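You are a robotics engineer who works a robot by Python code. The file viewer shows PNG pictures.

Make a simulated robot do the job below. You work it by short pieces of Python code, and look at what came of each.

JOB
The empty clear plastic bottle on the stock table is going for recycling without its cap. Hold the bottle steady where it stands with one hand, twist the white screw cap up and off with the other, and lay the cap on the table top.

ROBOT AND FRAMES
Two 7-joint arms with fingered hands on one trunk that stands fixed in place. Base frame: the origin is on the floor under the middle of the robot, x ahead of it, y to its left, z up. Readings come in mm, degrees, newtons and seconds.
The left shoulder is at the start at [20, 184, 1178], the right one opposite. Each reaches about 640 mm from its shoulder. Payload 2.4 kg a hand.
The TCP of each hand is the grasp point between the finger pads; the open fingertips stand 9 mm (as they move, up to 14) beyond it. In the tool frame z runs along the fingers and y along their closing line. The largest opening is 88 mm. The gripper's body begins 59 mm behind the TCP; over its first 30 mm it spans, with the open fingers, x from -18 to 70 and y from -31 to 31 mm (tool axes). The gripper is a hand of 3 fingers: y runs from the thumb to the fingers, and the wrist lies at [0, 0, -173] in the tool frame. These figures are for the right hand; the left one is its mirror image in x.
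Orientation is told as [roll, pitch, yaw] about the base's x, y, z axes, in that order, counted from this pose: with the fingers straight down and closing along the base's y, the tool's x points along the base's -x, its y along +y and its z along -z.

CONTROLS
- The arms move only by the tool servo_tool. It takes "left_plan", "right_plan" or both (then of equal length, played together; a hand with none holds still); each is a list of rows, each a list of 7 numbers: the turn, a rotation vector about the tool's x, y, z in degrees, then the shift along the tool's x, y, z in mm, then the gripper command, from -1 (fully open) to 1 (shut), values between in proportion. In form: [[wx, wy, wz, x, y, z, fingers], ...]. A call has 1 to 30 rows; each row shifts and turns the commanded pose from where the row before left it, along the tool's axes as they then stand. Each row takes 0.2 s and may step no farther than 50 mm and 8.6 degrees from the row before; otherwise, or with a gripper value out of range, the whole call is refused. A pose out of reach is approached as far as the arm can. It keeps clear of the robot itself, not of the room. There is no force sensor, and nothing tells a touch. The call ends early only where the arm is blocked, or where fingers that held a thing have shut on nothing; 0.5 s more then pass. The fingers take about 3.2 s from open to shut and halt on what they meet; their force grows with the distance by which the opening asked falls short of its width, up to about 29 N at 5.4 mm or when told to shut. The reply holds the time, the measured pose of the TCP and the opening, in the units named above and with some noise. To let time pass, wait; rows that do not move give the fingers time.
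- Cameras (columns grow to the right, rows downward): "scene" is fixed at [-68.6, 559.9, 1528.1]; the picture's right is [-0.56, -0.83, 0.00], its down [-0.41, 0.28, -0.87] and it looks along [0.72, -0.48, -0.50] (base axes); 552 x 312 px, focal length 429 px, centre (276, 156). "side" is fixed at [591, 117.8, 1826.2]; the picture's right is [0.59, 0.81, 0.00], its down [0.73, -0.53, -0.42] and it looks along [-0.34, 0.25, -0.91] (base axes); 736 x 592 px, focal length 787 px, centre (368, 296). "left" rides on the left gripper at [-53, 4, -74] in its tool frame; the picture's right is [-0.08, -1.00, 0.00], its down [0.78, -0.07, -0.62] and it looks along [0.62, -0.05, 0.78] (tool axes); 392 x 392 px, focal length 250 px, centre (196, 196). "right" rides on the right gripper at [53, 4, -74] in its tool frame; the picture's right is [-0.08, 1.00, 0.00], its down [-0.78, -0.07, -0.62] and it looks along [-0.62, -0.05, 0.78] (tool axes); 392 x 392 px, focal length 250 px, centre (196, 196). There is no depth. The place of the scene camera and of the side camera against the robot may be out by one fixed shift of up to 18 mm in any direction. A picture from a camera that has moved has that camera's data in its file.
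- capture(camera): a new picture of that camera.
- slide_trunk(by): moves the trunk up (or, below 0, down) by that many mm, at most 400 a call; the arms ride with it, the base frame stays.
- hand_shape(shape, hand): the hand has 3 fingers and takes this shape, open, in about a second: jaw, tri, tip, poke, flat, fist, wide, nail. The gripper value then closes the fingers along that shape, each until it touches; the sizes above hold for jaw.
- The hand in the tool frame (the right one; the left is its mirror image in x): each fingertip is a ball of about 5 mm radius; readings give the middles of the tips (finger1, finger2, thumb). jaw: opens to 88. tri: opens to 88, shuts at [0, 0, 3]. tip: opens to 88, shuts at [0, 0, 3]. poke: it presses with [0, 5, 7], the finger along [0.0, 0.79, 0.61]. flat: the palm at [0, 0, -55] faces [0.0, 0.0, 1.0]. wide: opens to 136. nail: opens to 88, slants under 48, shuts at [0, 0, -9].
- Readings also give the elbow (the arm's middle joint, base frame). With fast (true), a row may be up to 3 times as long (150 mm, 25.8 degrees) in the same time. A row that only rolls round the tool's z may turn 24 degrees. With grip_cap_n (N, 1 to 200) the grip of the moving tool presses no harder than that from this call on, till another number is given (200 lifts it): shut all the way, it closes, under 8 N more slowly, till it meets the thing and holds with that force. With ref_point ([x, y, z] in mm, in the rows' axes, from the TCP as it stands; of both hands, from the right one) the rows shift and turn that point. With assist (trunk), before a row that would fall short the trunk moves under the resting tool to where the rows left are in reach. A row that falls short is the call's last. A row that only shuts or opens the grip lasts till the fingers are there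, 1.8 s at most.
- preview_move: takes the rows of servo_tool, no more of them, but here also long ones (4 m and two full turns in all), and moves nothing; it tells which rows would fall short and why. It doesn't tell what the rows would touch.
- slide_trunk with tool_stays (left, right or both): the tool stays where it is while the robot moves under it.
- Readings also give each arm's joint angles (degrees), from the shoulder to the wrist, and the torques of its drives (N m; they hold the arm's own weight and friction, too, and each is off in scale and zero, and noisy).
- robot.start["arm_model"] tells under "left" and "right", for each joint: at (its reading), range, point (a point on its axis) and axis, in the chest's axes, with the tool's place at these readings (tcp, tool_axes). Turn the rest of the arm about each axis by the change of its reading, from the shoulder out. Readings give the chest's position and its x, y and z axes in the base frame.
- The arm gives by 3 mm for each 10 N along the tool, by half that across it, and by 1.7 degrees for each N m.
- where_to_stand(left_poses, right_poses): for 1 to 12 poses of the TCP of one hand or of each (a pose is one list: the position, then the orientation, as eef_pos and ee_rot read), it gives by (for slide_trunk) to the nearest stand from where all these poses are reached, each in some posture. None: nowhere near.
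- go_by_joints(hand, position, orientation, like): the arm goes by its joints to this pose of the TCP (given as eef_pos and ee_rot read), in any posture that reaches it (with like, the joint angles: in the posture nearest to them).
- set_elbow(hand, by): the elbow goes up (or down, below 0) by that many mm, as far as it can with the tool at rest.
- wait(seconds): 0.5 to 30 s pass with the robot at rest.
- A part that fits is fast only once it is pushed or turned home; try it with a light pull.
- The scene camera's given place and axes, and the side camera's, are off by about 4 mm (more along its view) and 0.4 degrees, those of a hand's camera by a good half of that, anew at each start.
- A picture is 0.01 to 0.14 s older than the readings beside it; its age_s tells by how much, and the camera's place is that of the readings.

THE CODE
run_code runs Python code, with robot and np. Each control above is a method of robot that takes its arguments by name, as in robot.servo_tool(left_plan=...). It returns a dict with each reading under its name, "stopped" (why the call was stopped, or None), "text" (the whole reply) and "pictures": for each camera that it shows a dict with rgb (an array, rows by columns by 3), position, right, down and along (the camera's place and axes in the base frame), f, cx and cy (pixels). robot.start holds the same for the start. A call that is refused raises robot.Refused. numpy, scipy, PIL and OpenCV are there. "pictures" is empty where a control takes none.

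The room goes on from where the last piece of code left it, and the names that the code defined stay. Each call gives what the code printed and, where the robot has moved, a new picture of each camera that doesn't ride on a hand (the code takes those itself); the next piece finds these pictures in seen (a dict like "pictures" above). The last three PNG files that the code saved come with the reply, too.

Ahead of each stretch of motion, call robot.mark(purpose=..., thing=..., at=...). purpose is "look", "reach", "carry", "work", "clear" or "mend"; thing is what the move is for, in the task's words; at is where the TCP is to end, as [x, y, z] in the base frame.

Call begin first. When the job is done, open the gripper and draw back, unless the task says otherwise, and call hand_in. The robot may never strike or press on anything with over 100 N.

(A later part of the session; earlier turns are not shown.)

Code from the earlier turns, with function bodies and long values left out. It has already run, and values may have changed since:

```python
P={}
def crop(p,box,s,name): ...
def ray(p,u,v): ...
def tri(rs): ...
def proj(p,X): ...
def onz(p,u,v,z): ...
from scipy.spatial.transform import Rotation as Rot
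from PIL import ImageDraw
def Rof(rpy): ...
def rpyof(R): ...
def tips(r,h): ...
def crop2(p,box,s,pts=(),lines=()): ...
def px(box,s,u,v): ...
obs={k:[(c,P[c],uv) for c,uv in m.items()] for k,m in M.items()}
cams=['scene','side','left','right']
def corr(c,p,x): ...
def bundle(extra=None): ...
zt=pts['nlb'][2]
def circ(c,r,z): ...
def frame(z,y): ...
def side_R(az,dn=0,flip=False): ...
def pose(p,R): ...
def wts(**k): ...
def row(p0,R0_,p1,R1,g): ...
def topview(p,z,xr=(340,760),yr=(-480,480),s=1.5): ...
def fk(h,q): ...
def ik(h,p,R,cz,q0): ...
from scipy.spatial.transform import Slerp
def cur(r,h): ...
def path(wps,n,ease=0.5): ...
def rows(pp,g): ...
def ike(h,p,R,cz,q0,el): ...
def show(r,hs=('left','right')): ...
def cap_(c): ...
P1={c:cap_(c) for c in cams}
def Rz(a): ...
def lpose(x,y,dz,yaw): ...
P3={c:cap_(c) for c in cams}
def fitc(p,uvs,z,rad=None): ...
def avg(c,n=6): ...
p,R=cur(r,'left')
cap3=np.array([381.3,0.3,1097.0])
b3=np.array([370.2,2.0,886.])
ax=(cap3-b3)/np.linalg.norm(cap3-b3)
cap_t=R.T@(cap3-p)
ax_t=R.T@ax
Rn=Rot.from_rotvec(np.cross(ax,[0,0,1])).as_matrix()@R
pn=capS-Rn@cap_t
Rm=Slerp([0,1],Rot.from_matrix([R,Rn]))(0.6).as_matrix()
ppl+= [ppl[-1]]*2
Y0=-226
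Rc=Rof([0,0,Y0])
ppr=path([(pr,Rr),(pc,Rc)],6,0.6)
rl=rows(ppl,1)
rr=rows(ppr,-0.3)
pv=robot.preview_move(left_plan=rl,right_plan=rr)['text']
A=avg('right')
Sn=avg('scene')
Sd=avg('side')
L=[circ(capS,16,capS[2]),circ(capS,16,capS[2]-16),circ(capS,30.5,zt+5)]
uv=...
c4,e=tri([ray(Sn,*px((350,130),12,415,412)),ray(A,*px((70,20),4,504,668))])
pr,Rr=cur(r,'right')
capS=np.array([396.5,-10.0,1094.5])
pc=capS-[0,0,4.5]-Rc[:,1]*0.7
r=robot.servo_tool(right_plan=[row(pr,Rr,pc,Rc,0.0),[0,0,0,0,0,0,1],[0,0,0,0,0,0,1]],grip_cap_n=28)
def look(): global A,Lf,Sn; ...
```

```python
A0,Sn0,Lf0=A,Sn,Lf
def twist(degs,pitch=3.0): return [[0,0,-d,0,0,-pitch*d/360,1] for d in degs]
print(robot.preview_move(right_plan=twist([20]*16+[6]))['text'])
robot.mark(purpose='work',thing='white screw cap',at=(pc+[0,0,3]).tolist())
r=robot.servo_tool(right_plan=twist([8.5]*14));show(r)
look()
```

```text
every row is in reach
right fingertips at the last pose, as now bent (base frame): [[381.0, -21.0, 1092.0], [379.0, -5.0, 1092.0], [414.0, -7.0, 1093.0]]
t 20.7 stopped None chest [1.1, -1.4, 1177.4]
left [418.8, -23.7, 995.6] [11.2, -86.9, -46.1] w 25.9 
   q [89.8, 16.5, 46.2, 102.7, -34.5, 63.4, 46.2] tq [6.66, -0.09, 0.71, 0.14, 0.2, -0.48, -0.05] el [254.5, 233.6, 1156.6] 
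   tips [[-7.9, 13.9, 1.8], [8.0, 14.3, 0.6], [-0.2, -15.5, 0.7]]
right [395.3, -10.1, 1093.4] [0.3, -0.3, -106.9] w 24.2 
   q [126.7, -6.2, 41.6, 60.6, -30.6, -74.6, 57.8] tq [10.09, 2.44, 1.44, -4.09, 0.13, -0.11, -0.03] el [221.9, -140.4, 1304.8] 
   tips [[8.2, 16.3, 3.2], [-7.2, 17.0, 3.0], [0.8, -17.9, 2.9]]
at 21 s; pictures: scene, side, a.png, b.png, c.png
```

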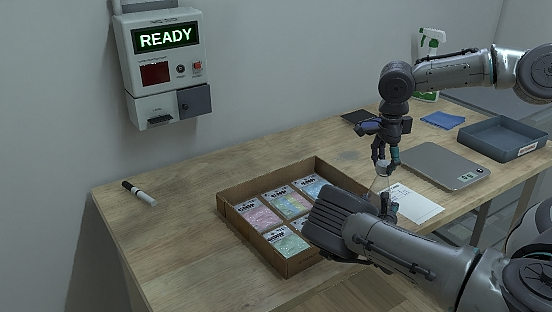

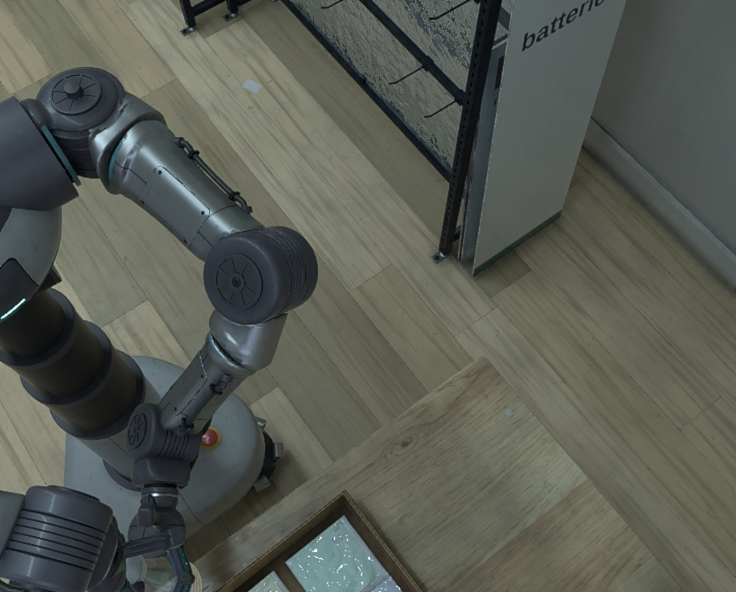

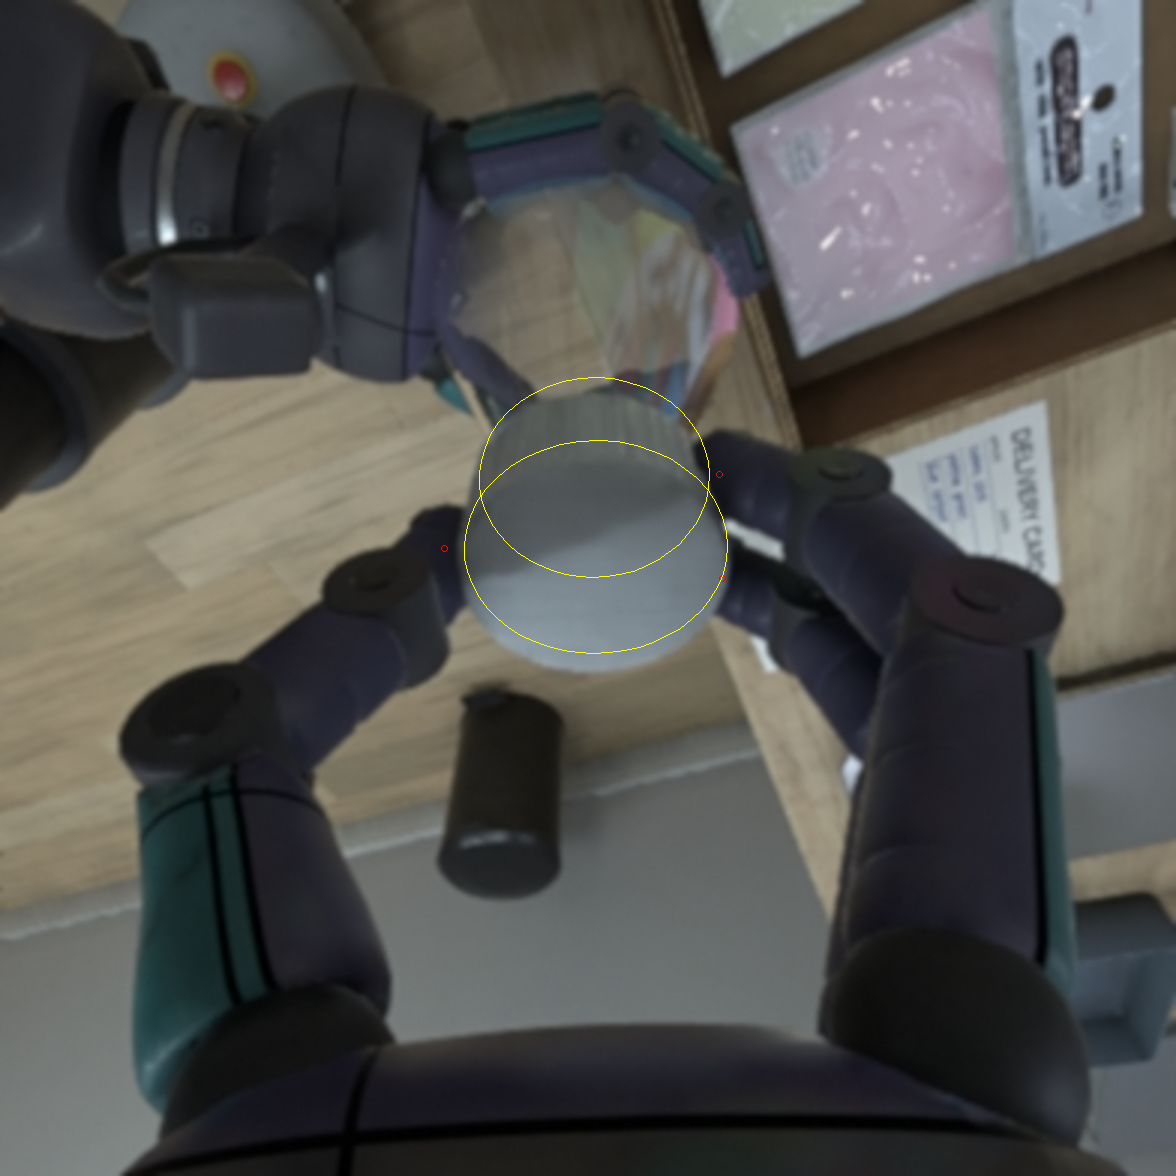

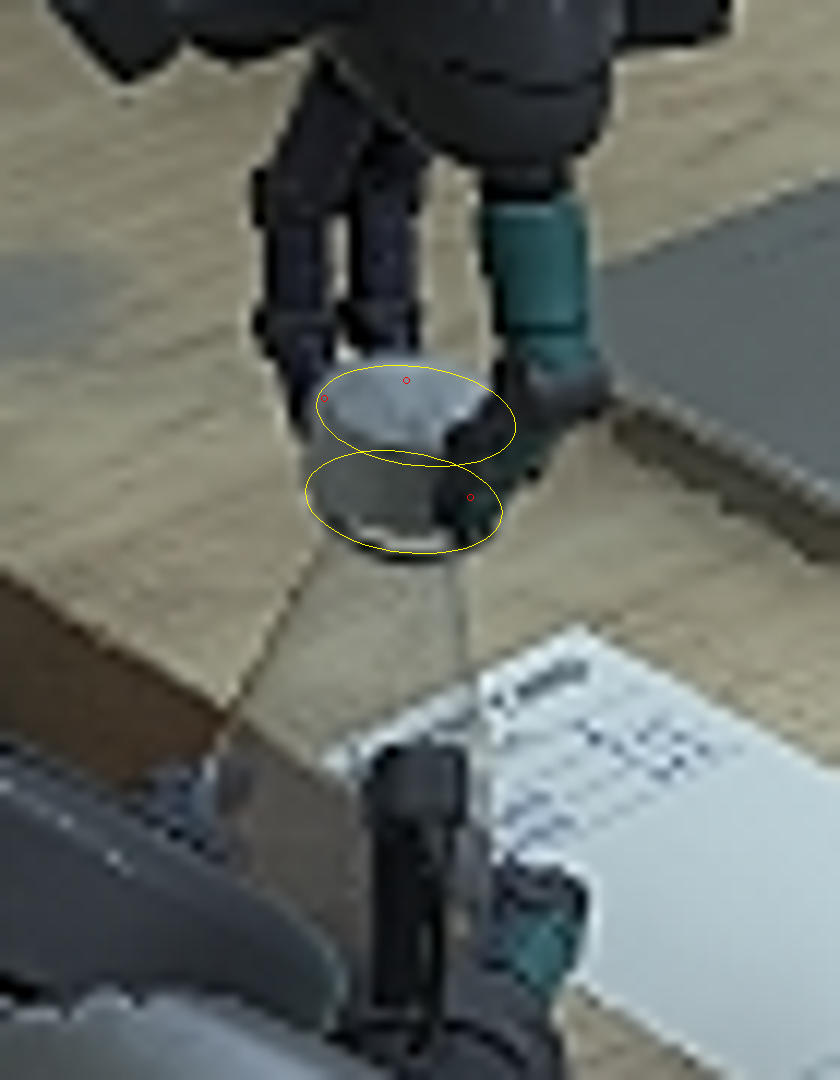

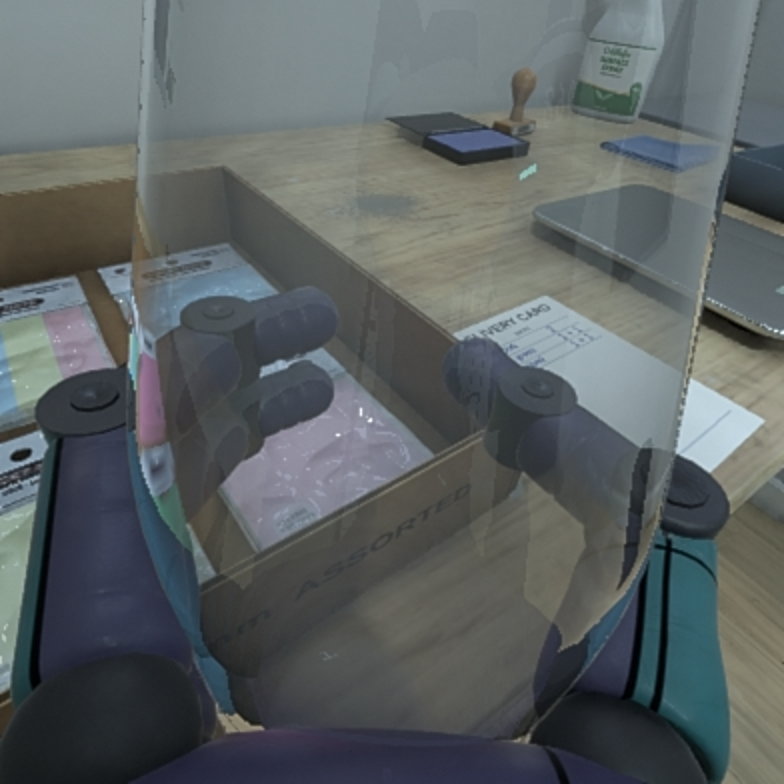

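```python
rr=twist([8.5]*26,8.0)
pv=robot.preview_move(right_plan=rr)['text'];print(pv);assert 'fall short' not in pv
robot.mark(purpose='work',thing='white screw cap',at=(pc+[0,0,6]).tolist())
r=robot.servo_tool(right_plan=rr);show(r)
look()
```

```text
every row is in reach
right fingertips at the last pose, as now bent (base frame): [[384.0, -24.0, 1095.0], [378.0, -9.0, 1095.0], [412.0, -3.0, 1096.0]]
t 26.4 stopped None chest [0.9, -1.3, 1177.4]
left [418.9, -25.9, 995.0] [12.7, -86.8, -47.8] w 26.0 
   q [89.6, 16.5, 46.2, 102.5, -34.6, 63.3, 46.3] tq [7.46, -0.22, 1.24, 0.1, -0.01, -0.03, -0.01] el [253.9, 233.1, 1158.9] 
   tips [[-7.9, 13.9, 1.8], [8.0, 14.3, 0.6], [-0.2, -15.5, 0.7]]
right [397.2, -9.5, 1097.8] [-0.1, 0.1, 113.7] w 24.2 
   q [112.9, 3.2, 73.1, 60.1, -62.7, -88.9, -150.6] tq [8.87, 0.41, 1.44, -1.38, 0.02, 0.02, 0.04] el [244.8, -173.7, 1265.9] 
   tips [[8.2, 16.3, 3.2], [-8.5, 14.8, 3.2], [0.8, -17.9, 2.9]]
at 26 s; pictures: scene, side, a.png, b.png, c.png
```

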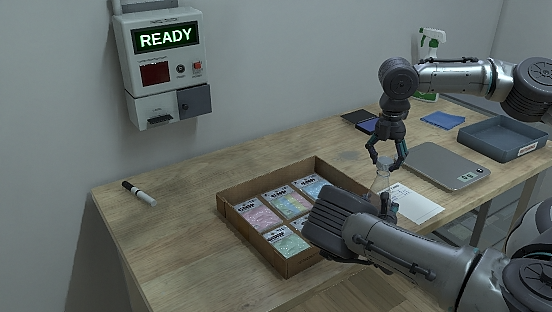

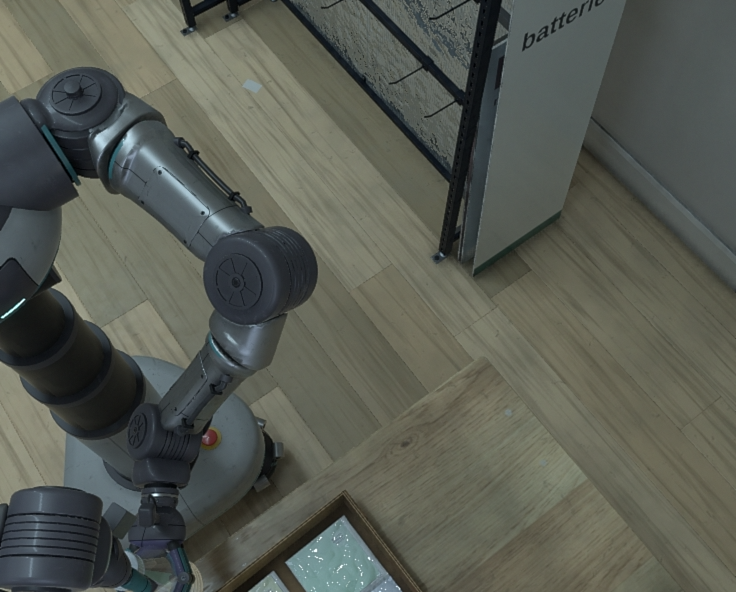

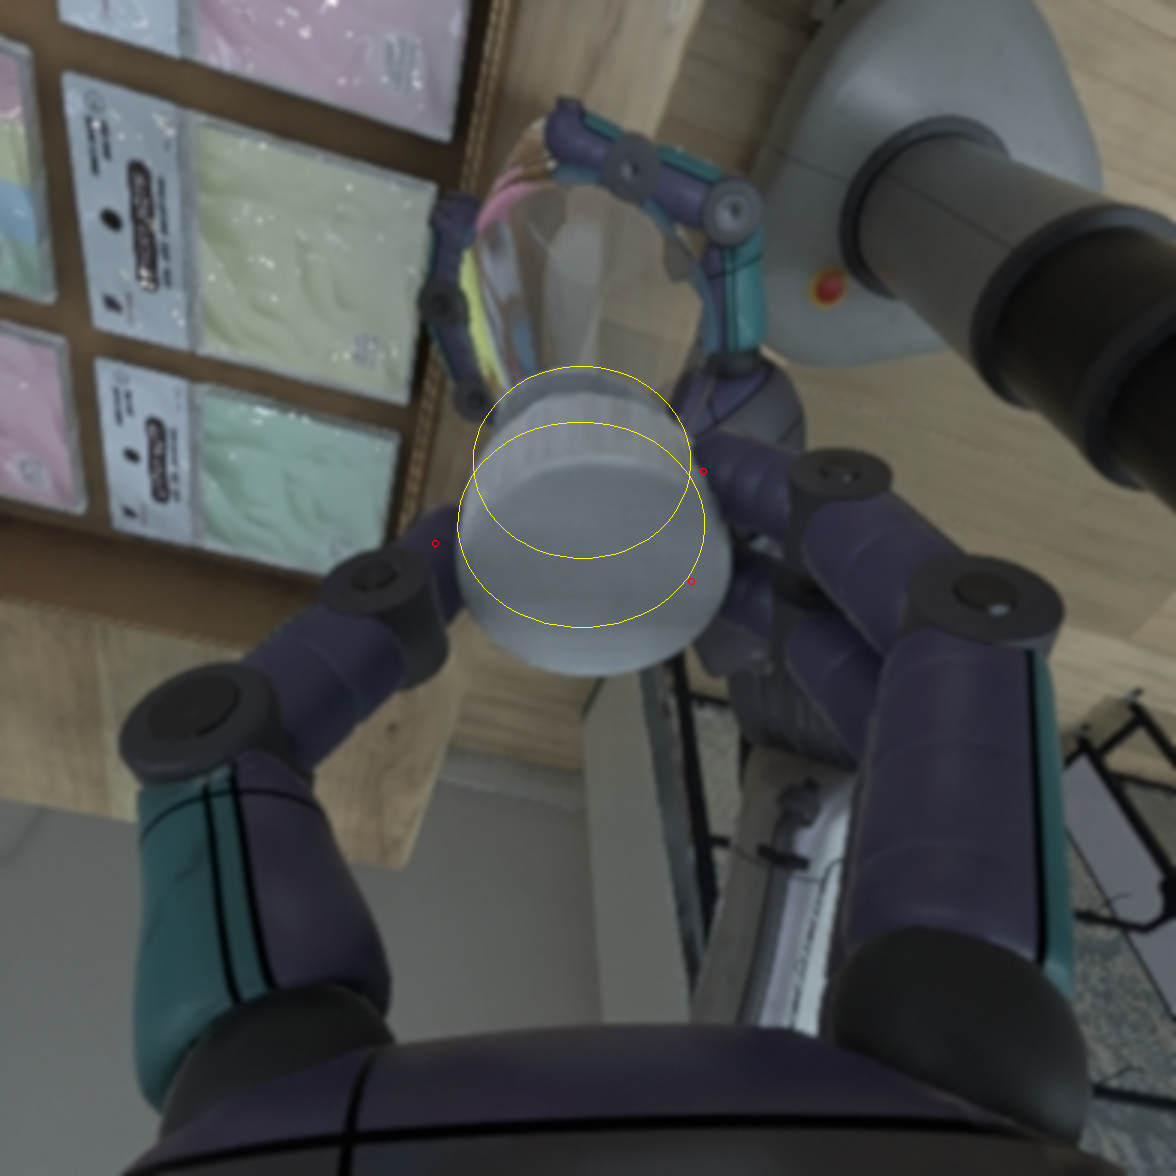

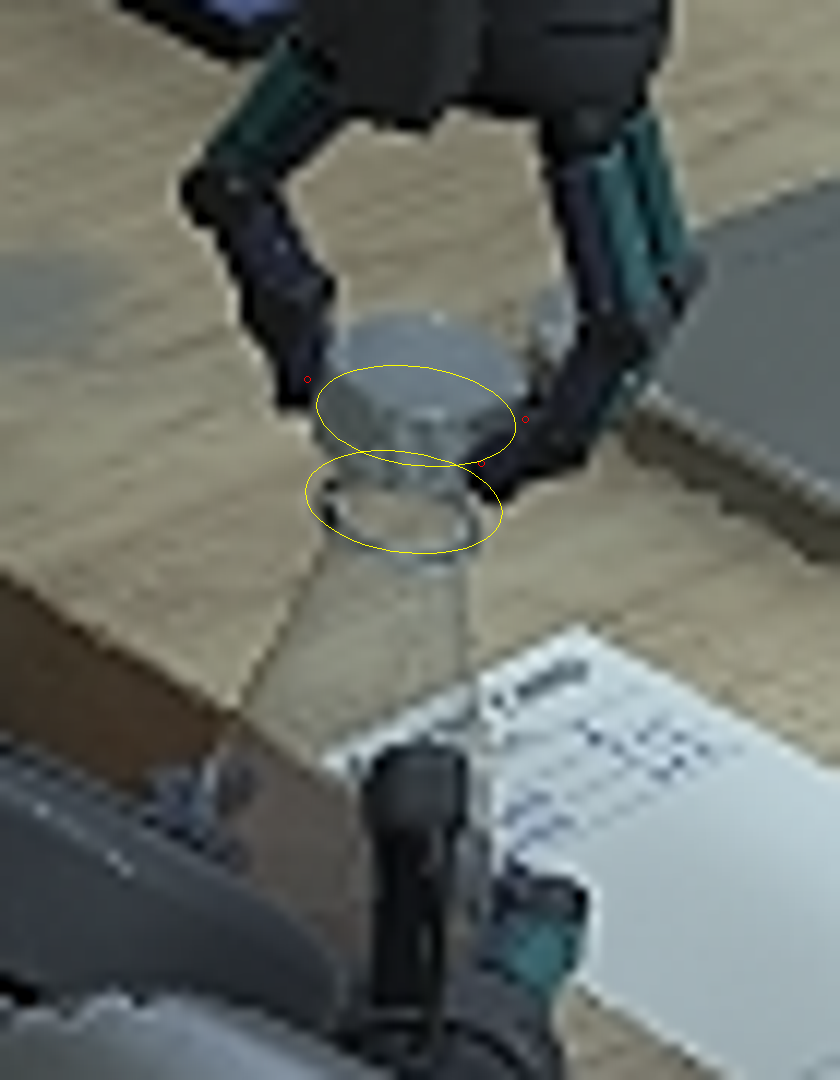

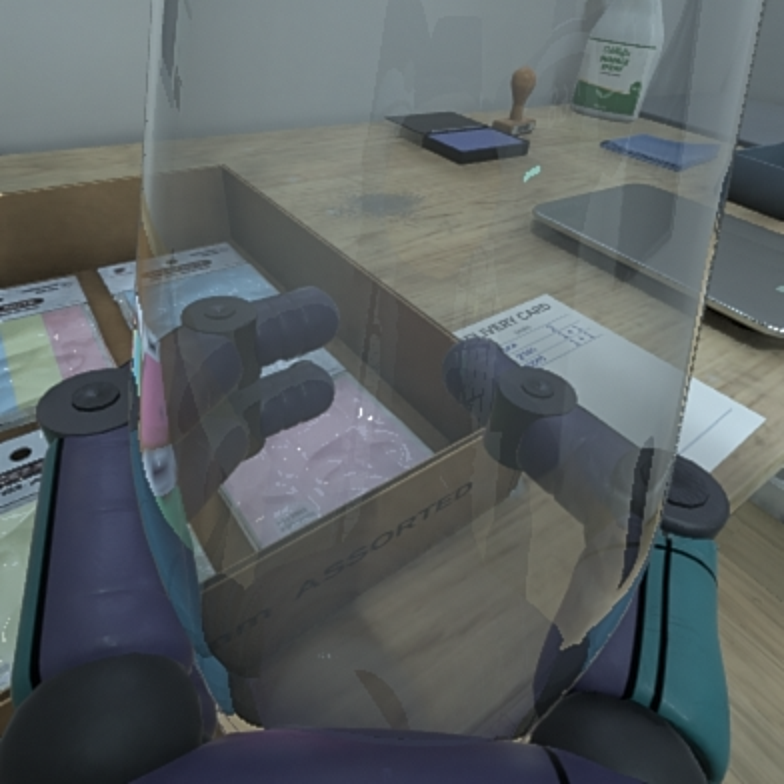

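```python
rr=[[0,0,-8,0,0,-0.3,1],[0,0,-8,0,0,-1.2,1],[0,0,-2,0,0,-3.5,1]]
pv=robot.preview_move(right_plan=rr)['text'];print(pv);assert 'fall short' not in pv
robot.mark(purpose='work',thing='white screw cap',at=(pc+[0,0,12]).tolist())
r=robot.servo_tool(right_plan=rr);show(r)
look()
```

```text
every row is in reach
right fingertips at the last pose, as now bent (base frame): [[389.0, -27.0, 1100.0], [379.0, -14.0, 1100.0], [409.0, 2.0, 1101.0]]
t 27.4 stopped None chest [1.0, -1.3, 1177.4]
left [418.9, -25.9, 995.0] [12.7, -86.8, -47.8] w 26.0 
   q [89.6, 16.5, 46.2, 102.5, -34.6, 63.4, 46.3] tq [7.35, -0.31, 1.25, 0.16, -0.03, 0.03, -0.01] el [253.9, 233.1, 1158.9] 
   tips [[-7.9, 13.9, 1.8], [8.0, 14.3, 0.6], [-0.2, -15.5, 0.7]]
right [396.3, -10.1, 1103.6] [0.0, 0.2, 131.8] w 24.2 
   q [112.8, 3.0, 74.4, 59.1, -63.4, -90.1, -168.8] tq [9.29, 0.57, 1.46, -1.49, 0.01, 0.01, 0.05] el [243.0, -172.1, 1263.6] 
   tips [[8.2, 16.3, 3.2], [-8.5, 14.8, 3.2], [0.8, -17.9, 2.9]]
at 27 s; pictures: scene, side, a.png, b.png, c.png
```

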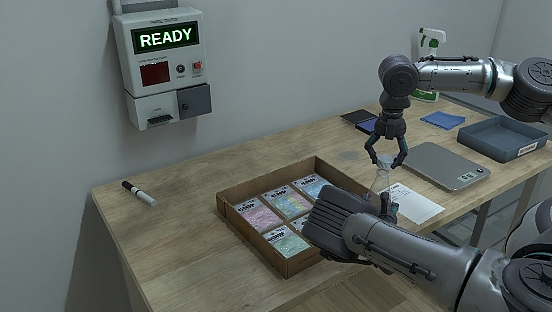

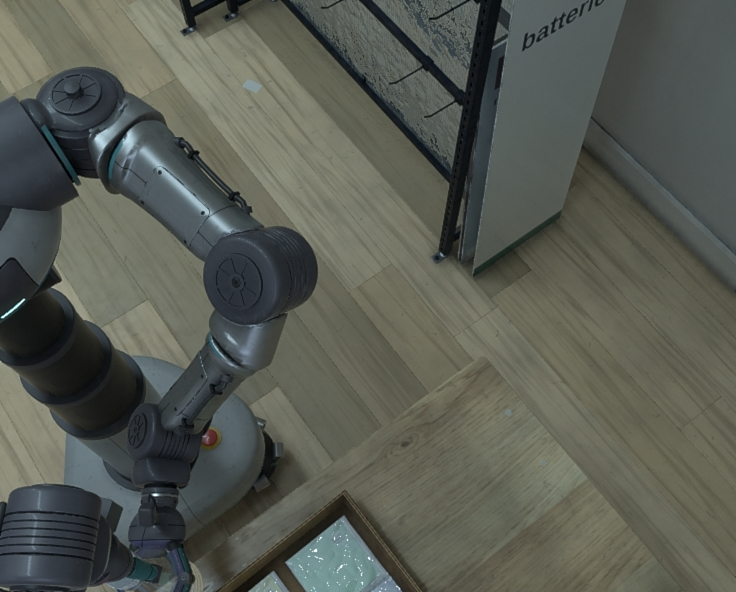

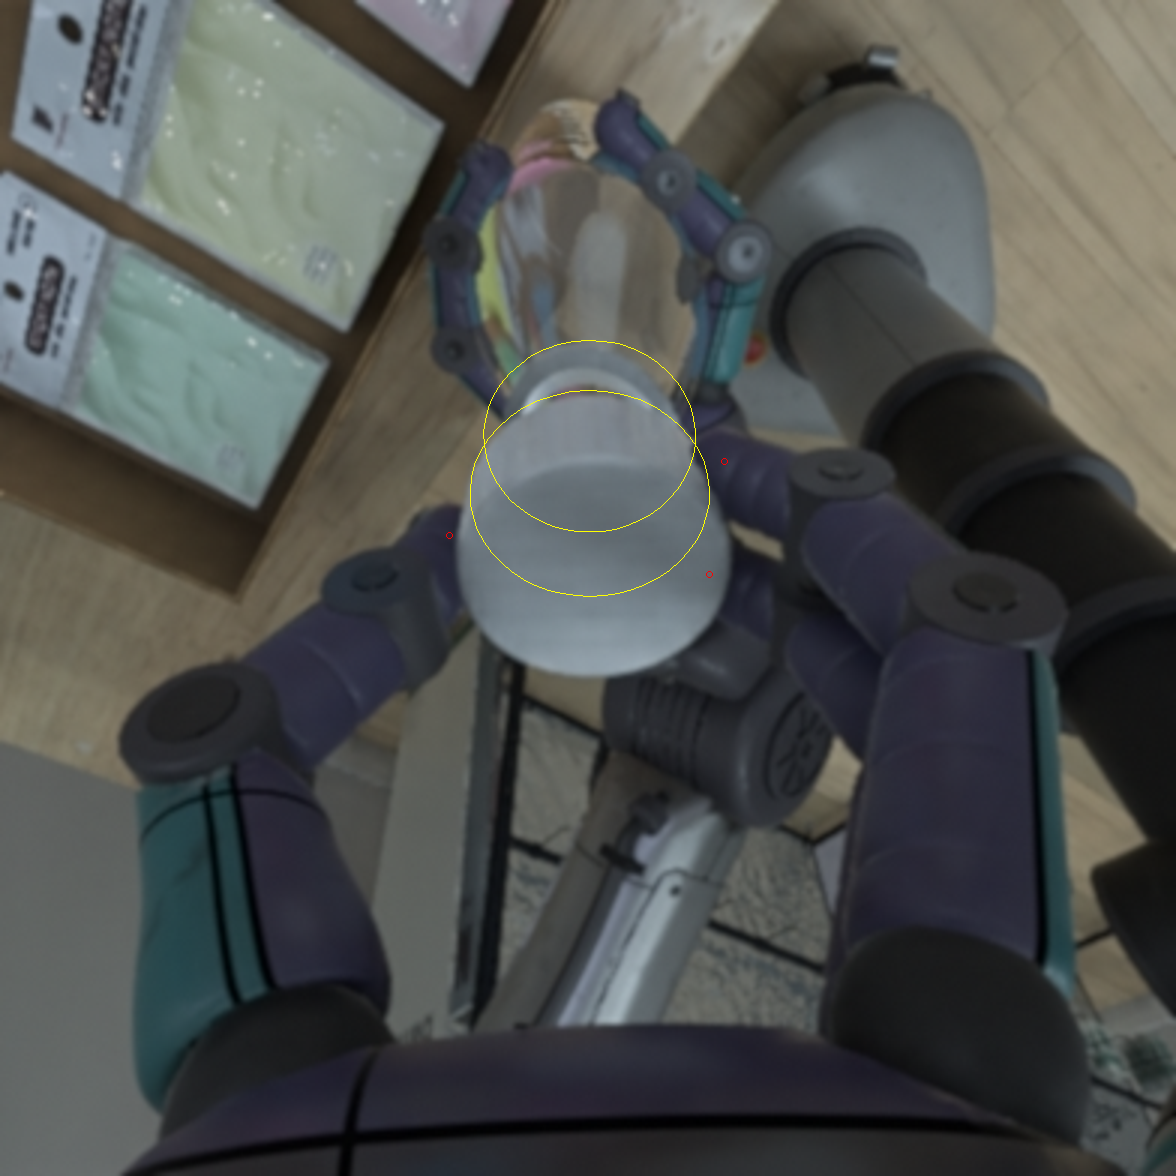

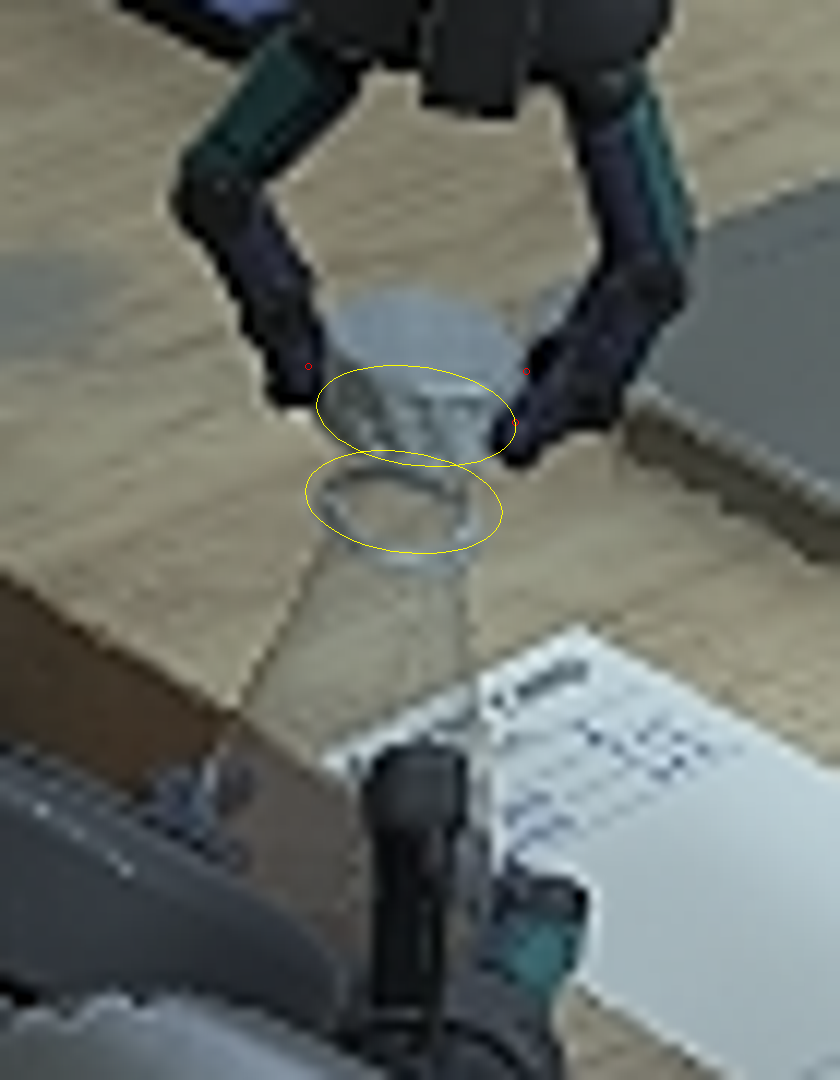

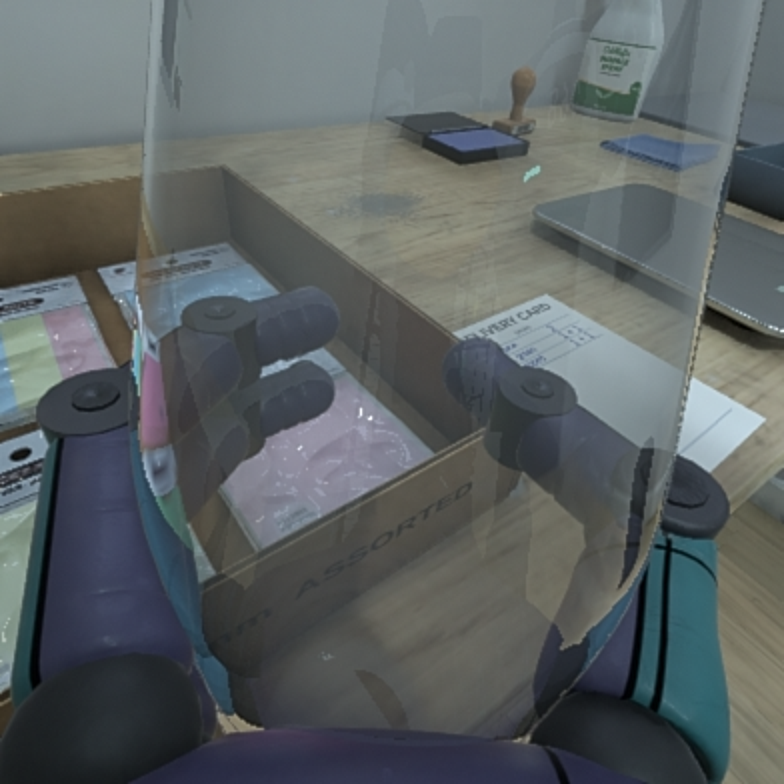

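```python
Q={c:cap_(c) for c in cams}
def grid(im,box,s,step=10):
    d=ImageDraw.Draw(im)
    for u in range((box[0]//step+1)*step,box[2],step): d.line([((u-box[0])*s,0),((u-box[0])*s,6)],fill='yellow');d.text(((u-box[0])*s,6),str(u),fill='yellow')
    for v in range((box[1]//step+1)*step,box[3],step): d.line([(0,(v-box[1])*s),(6,(v-box[1])*s)],fill='yellow');d.text((8,(v-box[1])*s),str(v),fill='yellow')
    return im
crop2(Q['left'],(212,130,392,250),6).save('a.png')
crop2(P['scene'],(365,170,455,235),12).save('b.png')
crop2(P['right'],(20,120,130,210),9).save('c.png')
```

```text
at 27 s; pictures: a.png, b.png, c.png
```

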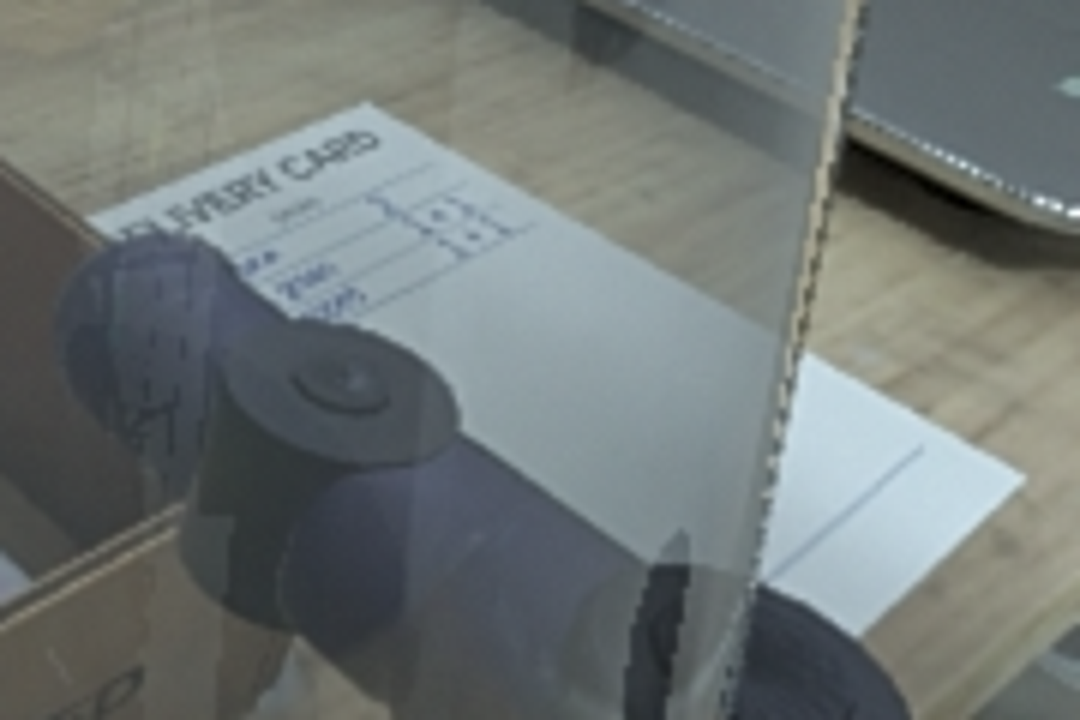

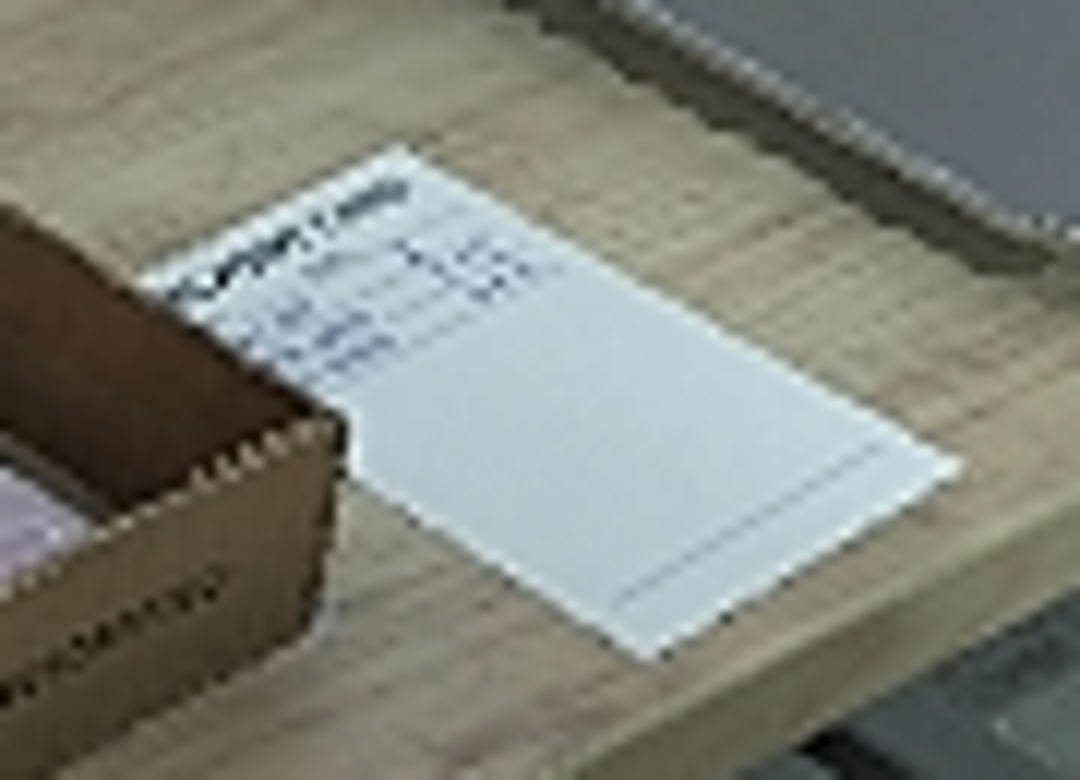

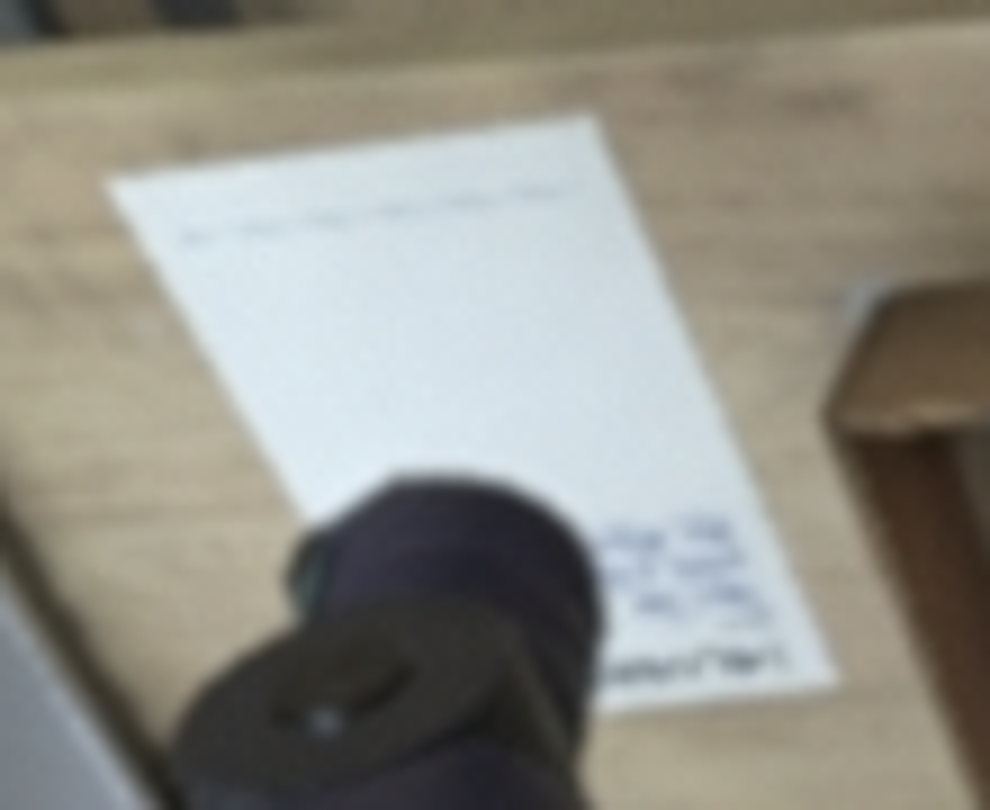

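```python
obs['pnr']=[('left',Q['left'],px((212,130),6,1027,478)),('scene',P['scene'],px((365,170),12,968,466)),('right',P['right'],px((20,120),9,102,181))]
obs['pfr']=[('left',Q['left'],px((212,130),6,367,102)),('scene',P['scene'],px((365,170),12,398,143))]
obs['pnl']=[('scene',P['scene'],px((365,170),12,648,661)),('right',P['right'],px((20,120),9,592,114))]
obs['nlt']+=[('right',P3['right'],(118/3,433/3))]
obs['knot']+=[('right',P3['right'],(70/3,493/3))]
obs['frt']+=[('left',P3['left'],(342/3,191/3))]
obs['nrt']+=[('left',P3['left'],(792/3,540/3))]
obs['spot']=[('left',P1['left'],(311/3,827/3)),('side',P['side'],px((480,390),6,170,135))]
def ex(p):
    zs=np.array([p[k][2] for k in ['pnr','pfr','pnl','spot','knot']]);return list((zs-zs.mean())/0.7)
cal2,pts2=bundle(ex)
zt2=np.mean([pts2[k][2] for k in ['pnr','pfr','pnl','spot','knot']]);print(zt2)
topview(corr('left',Q['left'],cal2),zt2,(360,560),(-420,-120),3).save('a.png')
```

```text
cost 11.22518240417373 shift [-8.1  0.1 -1.1]
[[ 0.51 -1.17 -1.27 -0.25 -0.23  0.02]
 [ 0.21  0.04  3.73 -0.02 -0.02  0.  ]
 [ 0.19 -0.47  2.08 -0.06  0.05 -0.01]
 [-0.53  0.39 -2.36 -0.13 -0.05 -0.06]]
nlt [425.1 200.6 933.8] [0.7 0.9 1.6]
nlb [425.7 200.5 880.9] [1.4 1.2 2. ]
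nrt [ 433.3 -107.2  933.7] [1.2 1.4 1.7]
frt [712.4 -98.6 933.9] [2.9 1.6 1.7]
flt [701.8 211.4 933.6] [2.6 1.6 1.7]
knot [413.8 298.  880.3] [0.9 1.3 1.9]
cap [ 549.8  396.8 1098.1] [1.3 1.3 1.9]
pnr [ 398.7 -264.1  880.1] [1.1 1.9 2. ]
pfr [ 547.6 -256.8  880.2] [2.2 2.7 2.1]
pnl [ 392.1 -157.7  880.2] [1.4 1.6 2. ]
spot [456.7 425.1 880.1] [1.  1.4 2. ]
880.1532795433704
at 27 s; pictures: a.png
```

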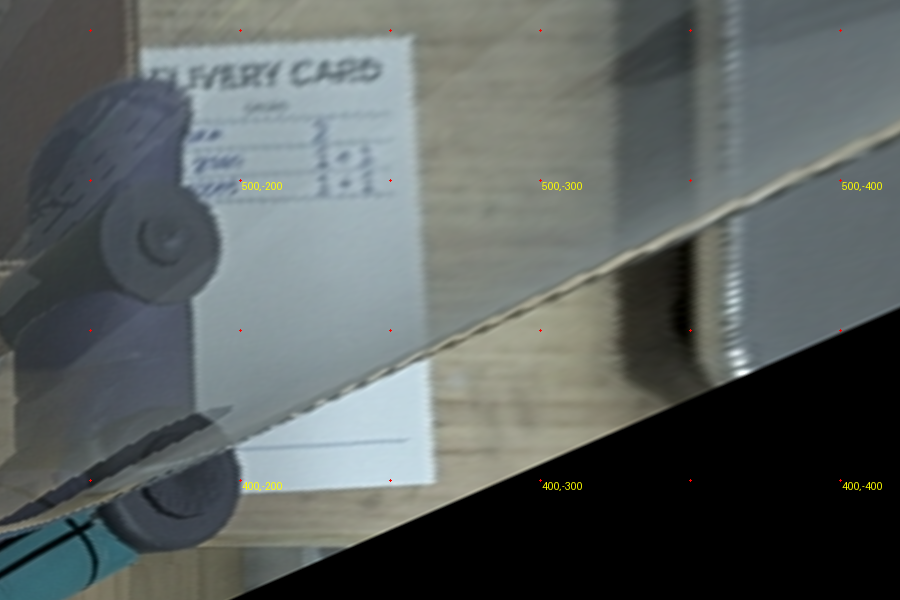

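```python
cal=cal2;zt=880.2
pr,Rr=cur(r,'right');Rp=Rof([0,0,70]);PL=np.array([416,-294,892.])
ppr=[(pr,Rr),(pr+[0,0,8],Rr)]+path([(pr+[0,0,22],Rof([0,0,128])),(np.array([398,-70,1130.]),Rof([0,0,113])),(np.array([410,-230,1070.]),Rof([0,0,85])),(PL+[0,0,90],Rp)],11,0.5)
rr=rows(ppr,1)
pv=robot.preview_move(right_plan=rr)['text'];print(pv);assert 'fall short' not in pv
robot.mark(purpose='carry',thing='white screw cap',at=PL.tolist())
r=robot.servo_tool(right_plan=rr)
if r['stopped'] is None and r['right_gripper_width']>18 and r['right_eef_pos'][2]>978:
    r=robot.slide_trunk(by=-70,tool_stays='left')
show(r)
A=avg('right',3);Sn=avg('scene');Lf=avg('left',3);Sd=avg('side',3)
pr,Rr=cur(r,'right')
L=[circ(pr,15.7,pr[2]+4.5),circ(pr,15.7,pr[2]-12),circ(PL,15.7,zt)]
crop2(A,(0,0,392,392),3,tips(r,'right'),L).save('a.png')
crop2(Sn,(360,140,500,230),8,tips(r,'right'),L).save('b.png')
crop2(Sd,(90,490,230,592),8,[],[circ([394,-9.5],30.5,zt+5),circ([394,-9.5],13,1093)]).save('c.png')
```

```text
rows 13 max deg 8.2 max mm 54.9
every row is in reach
right fingertips at the last pose, as now bent (base frame): [[398.0, -296.0, 979.0], [405.0, -282.0, 979.0], [433.0, -300.0, 980.0]]
Traceback (most recent call last):
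  File "code24", line 8, in <module>
    r=robot.servo_tool(right_plan=rr)
Refused: row 8 steps farther than a row can; nothing moved
at 27 s; pictures: scene, side
```

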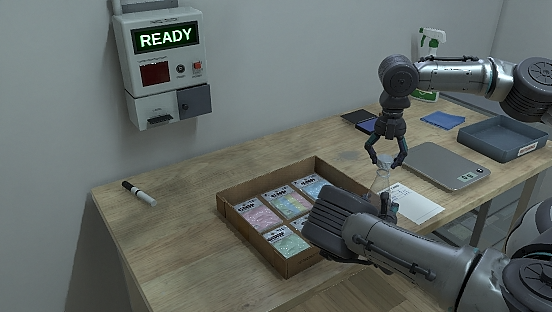

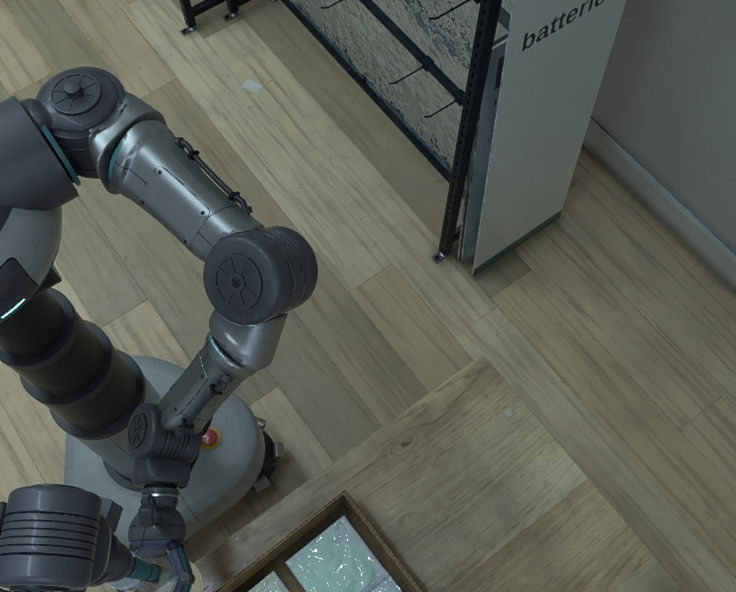

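```python
ppr=[(pr,Rr),(pr+[0,0,8],Rr)]+path([(pr+[0,0,22],Rof([0,0,128])),(np.array([398,-70,1130.]),Rof([0,0,113])),(np.array([410,-230,1070.]),Rof([0,0,85])),(PL+[0,0,90],Rp)],13,0.5)
rr=rows(ppr,1)
robot.mark(purpose='carry',thing='white screw cap',at=PL.tolist())
r=robot.servo_tool(right_plan=rr)
if r['stopped'] is None and r['right_gripper_width']>18 and r['right_eef_pos'][2]>978:
    r=robot.slide_trunk(by=-70,tool_stays='left')
show(r)
A=avg('right',3);Sn=avg('scene');Lf=avg('left',3);Sd=avg('side',3)
pr,Rr=cur(r,'right')
L=[circ(pr,15.7,pr[2]+4.5),circ(pr,15.7,pr[2]-12),circ(PL,15.7,zt)]
crop2(A,(0,0,392,392),3,tips(r,'right'),L).save('a.png')
crop2(Sn,(360,140,500,230),8,tips(r,'right'),L).save('b.png')
crop2(Sd,(90,490,230,592),8,[],[circ([394,-9.5],30.5,zt+5),circ([394,-9.5],13,1093)]).save('c.png')
```

```text
rows 15 max deg 6.9 max mm 46.6
t 32.6 stopped None chest [0.6, -0.3, 1109.0]
left [419.7, -24.3, 997.0] [13.0, -86.9, -48.0] w 25.9 
   q [101.8, 20.4, 49.8, 112.6, -24.4, 60.3, 41.4] tq [7.74, -0.49, 1.66, -0.45, -0.23, 0.32, 0.03] el [250.1, 248.9, 1140.1] 
   tips [[-8.5, 12.4, 0.9], [8.0, 14.3, 0.6], [-0.2, -15.5, 0.7]]
right [415.2, -293.8, 911.5] [0.1, 0.0, 70.3] w 24.3 
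   q [102.9, 44.8, 59.7, 67.9, -73.1, -74.2, -142.0] tq [7.72, -0.54, 1.59, -0.83, -0.03, 0.08, 0.02] el [206.3, -339.2, 1140.0] 
   tips [[8.2, 16.3, 3.2], [-8.5, 14.8, 3.2], [0.8, -17.9, 2.9]]
at 33 s; pictures: scene, side, a.png, b.png, c.png
```

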